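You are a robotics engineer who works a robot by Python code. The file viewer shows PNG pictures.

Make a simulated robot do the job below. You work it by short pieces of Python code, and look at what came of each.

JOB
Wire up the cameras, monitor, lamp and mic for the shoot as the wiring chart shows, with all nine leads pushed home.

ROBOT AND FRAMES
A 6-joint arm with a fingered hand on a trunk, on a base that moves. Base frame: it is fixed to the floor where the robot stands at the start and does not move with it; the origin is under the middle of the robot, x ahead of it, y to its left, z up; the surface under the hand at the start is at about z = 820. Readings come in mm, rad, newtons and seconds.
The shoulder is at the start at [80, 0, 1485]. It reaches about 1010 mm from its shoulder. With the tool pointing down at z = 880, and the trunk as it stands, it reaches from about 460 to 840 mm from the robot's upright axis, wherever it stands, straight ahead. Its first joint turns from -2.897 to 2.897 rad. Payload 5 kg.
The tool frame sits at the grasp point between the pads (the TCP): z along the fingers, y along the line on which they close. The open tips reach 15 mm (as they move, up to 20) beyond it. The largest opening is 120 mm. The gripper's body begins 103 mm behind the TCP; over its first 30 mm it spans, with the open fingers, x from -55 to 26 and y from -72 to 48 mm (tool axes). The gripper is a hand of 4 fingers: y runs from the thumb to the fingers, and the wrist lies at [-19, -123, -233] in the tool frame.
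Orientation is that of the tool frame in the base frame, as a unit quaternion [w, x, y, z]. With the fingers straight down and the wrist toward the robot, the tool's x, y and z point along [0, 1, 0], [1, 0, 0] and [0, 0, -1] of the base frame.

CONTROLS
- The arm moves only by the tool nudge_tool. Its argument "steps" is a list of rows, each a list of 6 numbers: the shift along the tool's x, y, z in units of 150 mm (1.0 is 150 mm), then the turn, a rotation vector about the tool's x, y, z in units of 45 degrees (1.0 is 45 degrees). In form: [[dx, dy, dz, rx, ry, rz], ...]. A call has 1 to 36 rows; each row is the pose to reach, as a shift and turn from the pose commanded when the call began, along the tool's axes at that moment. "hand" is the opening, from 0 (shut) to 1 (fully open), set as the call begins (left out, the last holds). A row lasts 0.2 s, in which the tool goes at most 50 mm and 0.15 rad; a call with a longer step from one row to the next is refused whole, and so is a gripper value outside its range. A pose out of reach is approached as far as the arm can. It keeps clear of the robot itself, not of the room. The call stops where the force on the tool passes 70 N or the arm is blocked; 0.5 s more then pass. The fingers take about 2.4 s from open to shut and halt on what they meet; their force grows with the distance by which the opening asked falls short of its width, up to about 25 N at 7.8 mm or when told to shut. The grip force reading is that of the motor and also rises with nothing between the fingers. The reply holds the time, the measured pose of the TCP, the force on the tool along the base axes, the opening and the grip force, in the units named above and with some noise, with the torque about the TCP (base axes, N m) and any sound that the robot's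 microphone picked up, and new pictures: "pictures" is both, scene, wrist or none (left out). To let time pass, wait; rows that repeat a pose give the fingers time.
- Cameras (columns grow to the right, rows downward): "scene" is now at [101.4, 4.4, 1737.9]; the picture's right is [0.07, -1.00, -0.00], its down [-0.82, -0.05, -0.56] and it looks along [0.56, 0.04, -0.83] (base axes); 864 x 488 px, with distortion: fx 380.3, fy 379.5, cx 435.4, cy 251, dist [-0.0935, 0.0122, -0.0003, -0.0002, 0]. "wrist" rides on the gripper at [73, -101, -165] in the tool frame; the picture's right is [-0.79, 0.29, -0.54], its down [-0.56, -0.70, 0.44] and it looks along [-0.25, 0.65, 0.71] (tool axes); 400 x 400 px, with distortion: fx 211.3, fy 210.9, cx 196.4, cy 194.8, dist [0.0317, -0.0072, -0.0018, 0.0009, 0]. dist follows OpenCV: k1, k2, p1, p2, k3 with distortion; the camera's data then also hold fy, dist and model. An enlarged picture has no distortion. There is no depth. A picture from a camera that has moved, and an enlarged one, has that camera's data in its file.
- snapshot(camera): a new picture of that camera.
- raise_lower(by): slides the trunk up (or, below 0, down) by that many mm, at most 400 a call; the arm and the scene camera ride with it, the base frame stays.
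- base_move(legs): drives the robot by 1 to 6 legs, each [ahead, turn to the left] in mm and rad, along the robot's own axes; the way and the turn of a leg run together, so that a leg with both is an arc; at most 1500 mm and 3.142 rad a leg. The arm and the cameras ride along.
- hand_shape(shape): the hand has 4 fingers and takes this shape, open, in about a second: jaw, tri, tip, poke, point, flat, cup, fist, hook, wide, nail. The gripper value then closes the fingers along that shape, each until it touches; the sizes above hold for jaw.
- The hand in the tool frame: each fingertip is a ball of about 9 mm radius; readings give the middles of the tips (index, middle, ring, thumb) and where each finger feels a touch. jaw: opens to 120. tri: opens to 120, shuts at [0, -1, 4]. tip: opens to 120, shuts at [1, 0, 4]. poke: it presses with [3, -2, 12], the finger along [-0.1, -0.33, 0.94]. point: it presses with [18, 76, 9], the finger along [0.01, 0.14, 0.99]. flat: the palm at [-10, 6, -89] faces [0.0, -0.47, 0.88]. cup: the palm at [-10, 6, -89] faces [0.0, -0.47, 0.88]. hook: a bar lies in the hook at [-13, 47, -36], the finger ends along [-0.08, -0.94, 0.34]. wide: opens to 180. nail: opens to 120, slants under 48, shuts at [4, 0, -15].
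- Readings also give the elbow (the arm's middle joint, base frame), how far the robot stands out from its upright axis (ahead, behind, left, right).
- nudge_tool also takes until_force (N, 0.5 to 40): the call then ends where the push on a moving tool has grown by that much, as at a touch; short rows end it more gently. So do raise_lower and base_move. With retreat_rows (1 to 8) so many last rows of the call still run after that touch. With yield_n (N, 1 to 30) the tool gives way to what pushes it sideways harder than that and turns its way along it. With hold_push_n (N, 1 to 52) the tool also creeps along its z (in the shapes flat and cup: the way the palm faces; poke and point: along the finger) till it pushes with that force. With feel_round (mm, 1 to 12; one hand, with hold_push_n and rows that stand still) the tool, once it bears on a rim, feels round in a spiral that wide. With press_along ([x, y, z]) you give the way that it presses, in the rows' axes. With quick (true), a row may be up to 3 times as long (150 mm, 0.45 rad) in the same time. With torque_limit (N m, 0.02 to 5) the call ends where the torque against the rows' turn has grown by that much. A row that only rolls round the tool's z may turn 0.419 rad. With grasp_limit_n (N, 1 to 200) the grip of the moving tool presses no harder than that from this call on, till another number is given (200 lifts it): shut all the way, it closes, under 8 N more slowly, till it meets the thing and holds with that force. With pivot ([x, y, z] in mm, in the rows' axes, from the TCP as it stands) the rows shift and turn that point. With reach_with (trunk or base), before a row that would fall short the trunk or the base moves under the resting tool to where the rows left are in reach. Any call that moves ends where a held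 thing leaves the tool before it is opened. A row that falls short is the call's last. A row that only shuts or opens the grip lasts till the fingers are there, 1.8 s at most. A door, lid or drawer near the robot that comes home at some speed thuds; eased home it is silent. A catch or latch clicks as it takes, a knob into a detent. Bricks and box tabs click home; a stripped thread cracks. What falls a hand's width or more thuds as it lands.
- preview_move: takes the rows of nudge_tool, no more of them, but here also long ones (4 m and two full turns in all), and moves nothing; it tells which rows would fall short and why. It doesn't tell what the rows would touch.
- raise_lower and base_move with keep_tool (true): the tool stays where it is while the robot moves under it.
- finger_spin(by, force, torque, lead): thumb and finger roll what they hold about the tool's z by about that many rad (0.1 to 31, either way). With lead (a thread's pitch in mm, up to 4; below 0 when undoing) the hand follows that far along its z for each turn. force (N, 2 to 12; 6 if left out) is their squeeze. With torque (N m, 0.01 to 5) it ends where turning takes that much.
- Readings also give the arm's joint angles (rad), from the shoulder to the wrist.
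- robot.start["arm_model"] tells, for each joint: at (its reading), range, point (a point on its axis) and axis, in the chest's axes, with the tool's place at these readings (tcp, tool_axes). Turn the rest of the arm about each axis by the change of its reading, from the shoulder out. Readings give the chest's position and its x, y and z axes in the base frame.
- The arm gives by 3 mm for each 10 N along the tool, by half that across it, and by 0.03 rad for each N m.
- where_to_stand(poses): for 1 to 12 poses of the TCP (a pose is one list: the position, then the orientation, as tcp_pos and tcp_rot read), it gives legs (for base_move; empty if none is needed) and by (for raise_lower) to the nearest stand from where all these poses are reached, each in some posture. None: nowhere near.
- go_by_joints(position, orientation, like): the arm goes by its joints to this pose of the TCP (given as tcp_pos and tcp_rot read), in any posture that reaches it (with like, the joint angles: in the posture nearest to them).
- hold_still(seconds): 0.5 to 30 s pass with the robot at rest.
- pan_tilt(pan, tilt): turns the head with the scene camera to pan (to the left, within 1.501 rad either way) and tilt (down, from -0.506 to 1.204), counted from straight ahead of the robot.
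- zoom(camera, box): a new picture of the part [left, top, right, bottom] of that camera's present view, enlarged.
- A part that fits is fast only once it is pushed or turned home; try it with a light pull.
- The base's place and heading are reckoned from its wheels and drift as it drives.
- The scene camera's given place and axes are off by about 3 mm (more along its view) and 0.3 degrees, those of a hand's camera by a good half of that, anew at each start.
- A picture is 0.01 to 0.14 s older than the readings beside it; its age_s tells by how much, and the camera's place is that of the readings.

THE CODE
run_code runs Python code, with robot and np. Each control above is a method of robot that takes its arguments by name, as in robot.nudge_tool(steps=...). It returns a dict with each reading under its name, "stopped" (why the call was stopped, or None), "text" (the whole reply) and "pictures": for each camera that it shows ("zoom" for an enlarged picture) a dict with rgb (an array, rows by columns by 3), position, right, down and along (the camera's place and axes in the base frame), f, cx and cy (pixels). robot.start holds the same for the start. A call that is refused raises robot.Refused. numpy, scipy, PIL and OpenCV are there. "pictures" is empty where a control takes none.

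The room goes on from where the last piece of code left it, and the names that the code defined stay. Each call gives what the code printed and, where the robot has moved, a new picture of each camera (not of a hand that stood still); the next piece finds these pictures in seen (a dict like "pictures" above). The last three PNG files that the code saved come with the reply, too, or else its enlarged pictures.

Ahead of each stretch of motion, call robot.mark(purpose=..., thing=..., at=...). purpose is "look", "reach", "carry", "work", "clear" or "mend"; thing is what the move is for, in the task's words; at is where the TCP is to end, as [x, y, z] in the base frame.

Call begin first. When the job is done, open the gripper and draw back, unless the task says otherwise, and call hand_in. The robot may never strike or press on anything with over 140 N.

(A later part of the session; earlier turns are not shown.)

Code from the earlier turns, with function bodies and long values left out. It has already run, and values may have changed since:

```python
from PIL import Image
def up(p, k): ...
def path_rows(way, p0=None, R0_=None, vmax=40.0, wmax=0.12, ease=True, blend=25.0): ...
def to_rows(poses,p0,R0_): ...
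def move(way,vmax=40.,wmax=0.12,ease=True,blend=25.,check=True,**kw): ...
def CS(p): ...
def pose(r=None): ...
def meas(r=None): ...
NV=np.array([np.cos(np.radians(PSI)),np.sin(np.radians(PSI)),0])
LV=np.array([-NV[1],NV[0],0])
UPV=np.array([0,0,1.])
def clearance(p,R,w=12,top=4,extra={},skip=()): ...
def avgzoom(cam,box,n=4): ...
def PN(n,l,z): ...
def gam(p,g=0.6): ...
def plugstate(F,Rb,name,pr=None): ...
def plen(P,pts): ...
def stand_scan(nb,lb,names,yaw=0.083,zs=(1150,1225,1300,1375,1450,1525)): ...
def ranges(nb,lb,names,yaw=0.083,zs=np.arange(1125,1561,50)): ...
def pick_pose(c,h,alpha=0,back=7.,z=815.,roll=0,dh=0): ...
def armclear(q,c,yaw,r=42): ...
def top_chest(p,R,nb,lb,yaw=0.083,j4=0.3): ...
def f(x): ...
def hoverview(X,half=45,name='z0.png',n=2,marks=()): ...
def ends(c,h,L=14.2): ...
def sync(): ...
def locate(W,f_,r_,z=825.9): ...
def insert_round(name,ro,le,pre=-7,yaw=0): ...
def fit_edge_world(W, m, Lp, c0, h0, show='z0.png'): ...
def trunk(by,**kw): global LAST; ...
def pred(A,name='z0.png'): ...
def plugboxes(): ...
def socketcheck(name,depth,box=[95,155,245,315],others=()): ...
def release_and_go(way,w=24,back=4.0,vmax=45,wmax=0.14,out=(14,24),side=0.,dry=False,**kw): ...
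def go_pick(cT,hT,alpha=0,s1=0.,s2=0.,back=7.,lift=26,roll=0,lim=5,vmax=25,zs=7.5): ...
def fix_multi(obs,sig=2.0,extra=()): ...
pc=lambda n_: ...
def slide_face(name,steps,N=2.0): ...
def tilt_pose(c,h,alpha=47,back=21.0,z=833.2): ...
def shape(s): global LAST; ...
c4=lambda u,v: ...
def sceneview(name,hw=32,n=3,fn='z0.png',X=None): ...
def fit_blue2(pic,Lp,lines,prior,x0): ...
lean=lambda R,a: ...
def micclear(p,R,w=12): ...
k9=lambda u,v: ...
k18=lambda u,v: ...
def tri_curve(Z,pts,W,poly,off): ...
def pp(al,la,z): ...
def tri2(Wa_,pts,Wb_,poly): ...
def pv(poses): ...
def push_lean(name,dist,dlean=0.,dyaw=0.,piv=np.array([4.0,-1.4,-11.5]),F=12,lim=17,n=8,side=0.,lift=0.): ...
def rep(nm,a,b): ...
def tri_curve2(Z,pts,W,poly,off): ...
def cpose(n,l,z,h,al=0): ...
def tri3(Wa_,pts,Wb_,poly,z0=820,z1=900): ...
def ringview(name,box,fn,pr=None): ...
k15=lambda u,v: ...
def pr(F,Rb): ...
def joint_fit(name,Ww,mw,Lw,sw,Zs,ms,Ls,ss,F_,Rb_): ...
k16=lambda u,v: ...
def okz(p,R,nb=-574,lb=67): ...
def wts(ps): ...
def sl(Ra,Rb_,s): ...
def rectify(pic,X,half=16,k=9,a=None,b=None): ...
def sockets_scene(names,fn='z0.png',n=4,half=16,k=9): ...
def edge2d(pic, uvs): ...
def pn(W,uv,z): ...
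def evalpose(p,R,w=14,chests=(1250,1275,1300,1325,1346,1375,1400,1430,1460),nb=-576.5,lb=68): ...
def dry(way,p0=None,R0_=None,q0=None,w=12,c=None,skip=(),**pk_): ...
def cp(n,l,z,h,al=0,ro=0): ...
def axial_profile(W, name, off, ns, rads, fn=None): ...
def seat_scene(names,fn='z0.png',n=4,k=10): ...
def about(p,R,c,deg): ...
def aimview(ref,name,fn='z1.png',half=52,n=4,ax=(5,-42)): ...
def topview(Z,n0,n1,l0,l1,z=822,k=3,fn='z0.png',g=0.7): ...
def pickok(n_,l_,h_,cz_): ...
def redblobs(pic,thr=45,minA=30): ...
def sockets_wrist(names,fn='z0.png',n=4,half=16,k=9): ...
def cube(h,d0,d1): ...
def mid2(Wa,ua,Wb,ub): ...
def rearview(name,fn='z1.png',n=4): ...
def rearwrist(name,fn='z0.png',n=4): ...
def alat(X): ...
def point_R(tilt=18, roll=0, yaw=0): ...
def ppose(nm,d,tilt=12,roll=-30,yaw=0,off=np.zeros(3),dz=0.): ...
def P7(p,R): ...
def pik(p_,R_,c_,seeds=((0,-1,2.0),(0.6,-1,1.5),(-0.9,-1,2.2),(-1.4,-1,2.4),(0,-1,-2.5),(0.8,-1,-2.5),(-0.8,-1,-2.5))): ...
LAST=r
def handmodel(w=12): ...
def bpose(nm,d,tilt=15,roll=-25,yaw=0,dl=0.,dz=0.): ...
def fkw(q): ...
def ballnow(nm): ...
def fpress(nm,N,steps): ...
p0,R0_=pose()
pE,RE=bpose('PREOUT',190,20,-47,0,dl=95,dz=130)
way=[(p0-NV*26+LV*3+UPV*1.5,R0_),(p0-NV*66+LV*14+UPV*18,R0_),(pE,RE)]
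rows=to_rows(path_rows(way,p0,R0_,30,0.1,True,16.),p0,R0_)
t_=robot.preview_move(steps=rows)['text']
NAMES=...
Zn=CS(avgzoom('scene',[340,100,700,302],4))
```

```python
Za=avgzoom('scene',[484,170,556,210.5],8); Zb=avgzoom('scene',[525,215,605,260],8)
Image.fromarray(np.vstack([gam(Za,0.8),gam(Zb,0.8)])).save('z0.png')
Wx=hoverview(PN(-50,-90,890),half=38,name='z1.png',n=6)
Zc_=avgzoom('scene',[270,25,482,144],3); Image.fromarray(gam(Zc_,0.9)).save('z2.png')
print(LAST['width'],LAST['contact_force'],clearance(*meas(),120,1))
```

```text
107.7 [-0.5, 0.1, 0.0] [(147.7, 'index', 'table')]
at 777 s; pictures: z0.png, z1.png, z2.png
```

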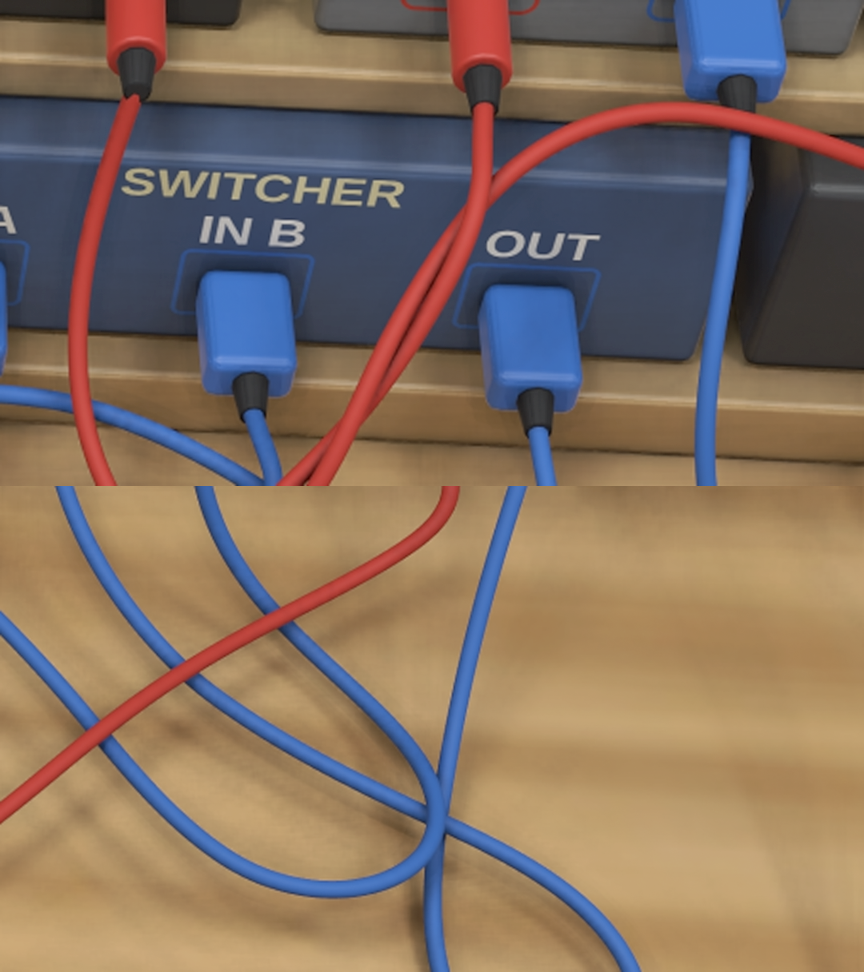

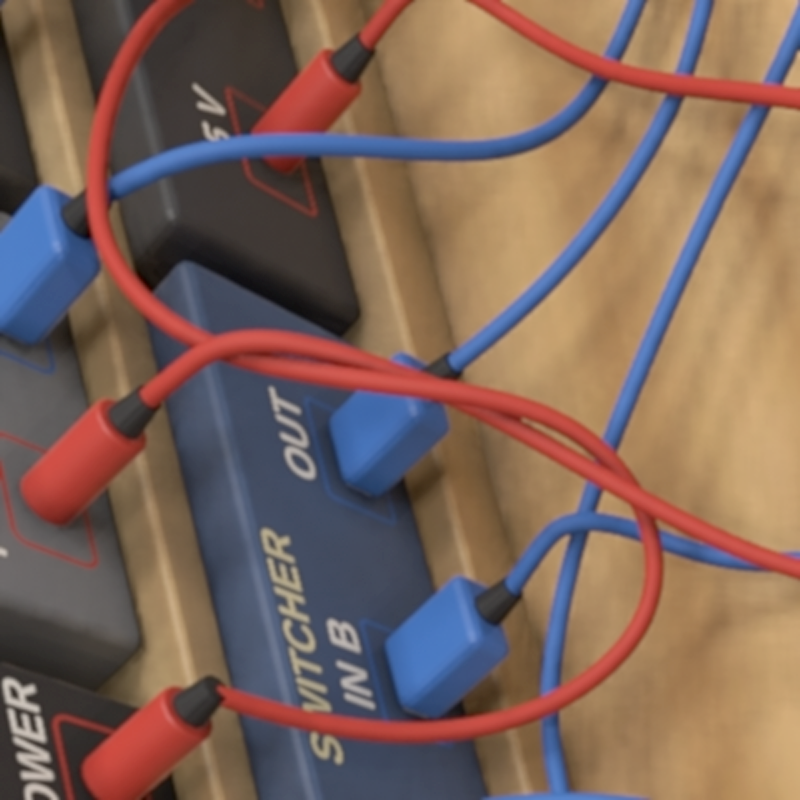

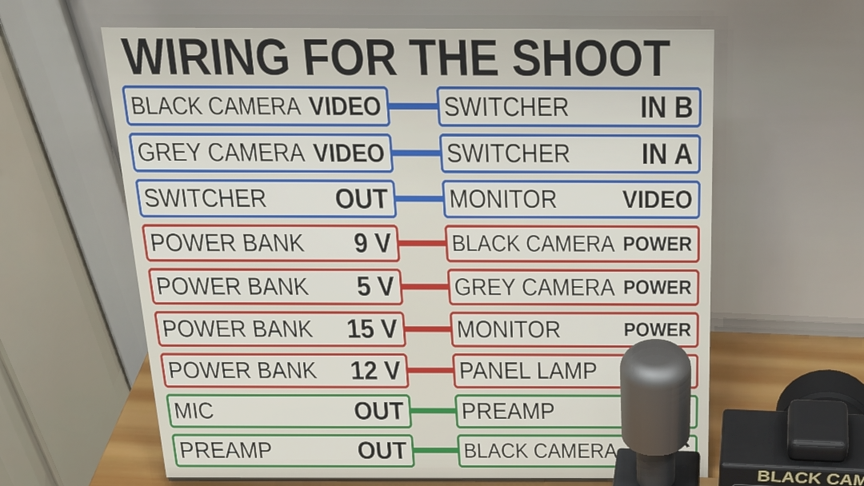

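Request:
hand_in()

```text
Handed in.
```

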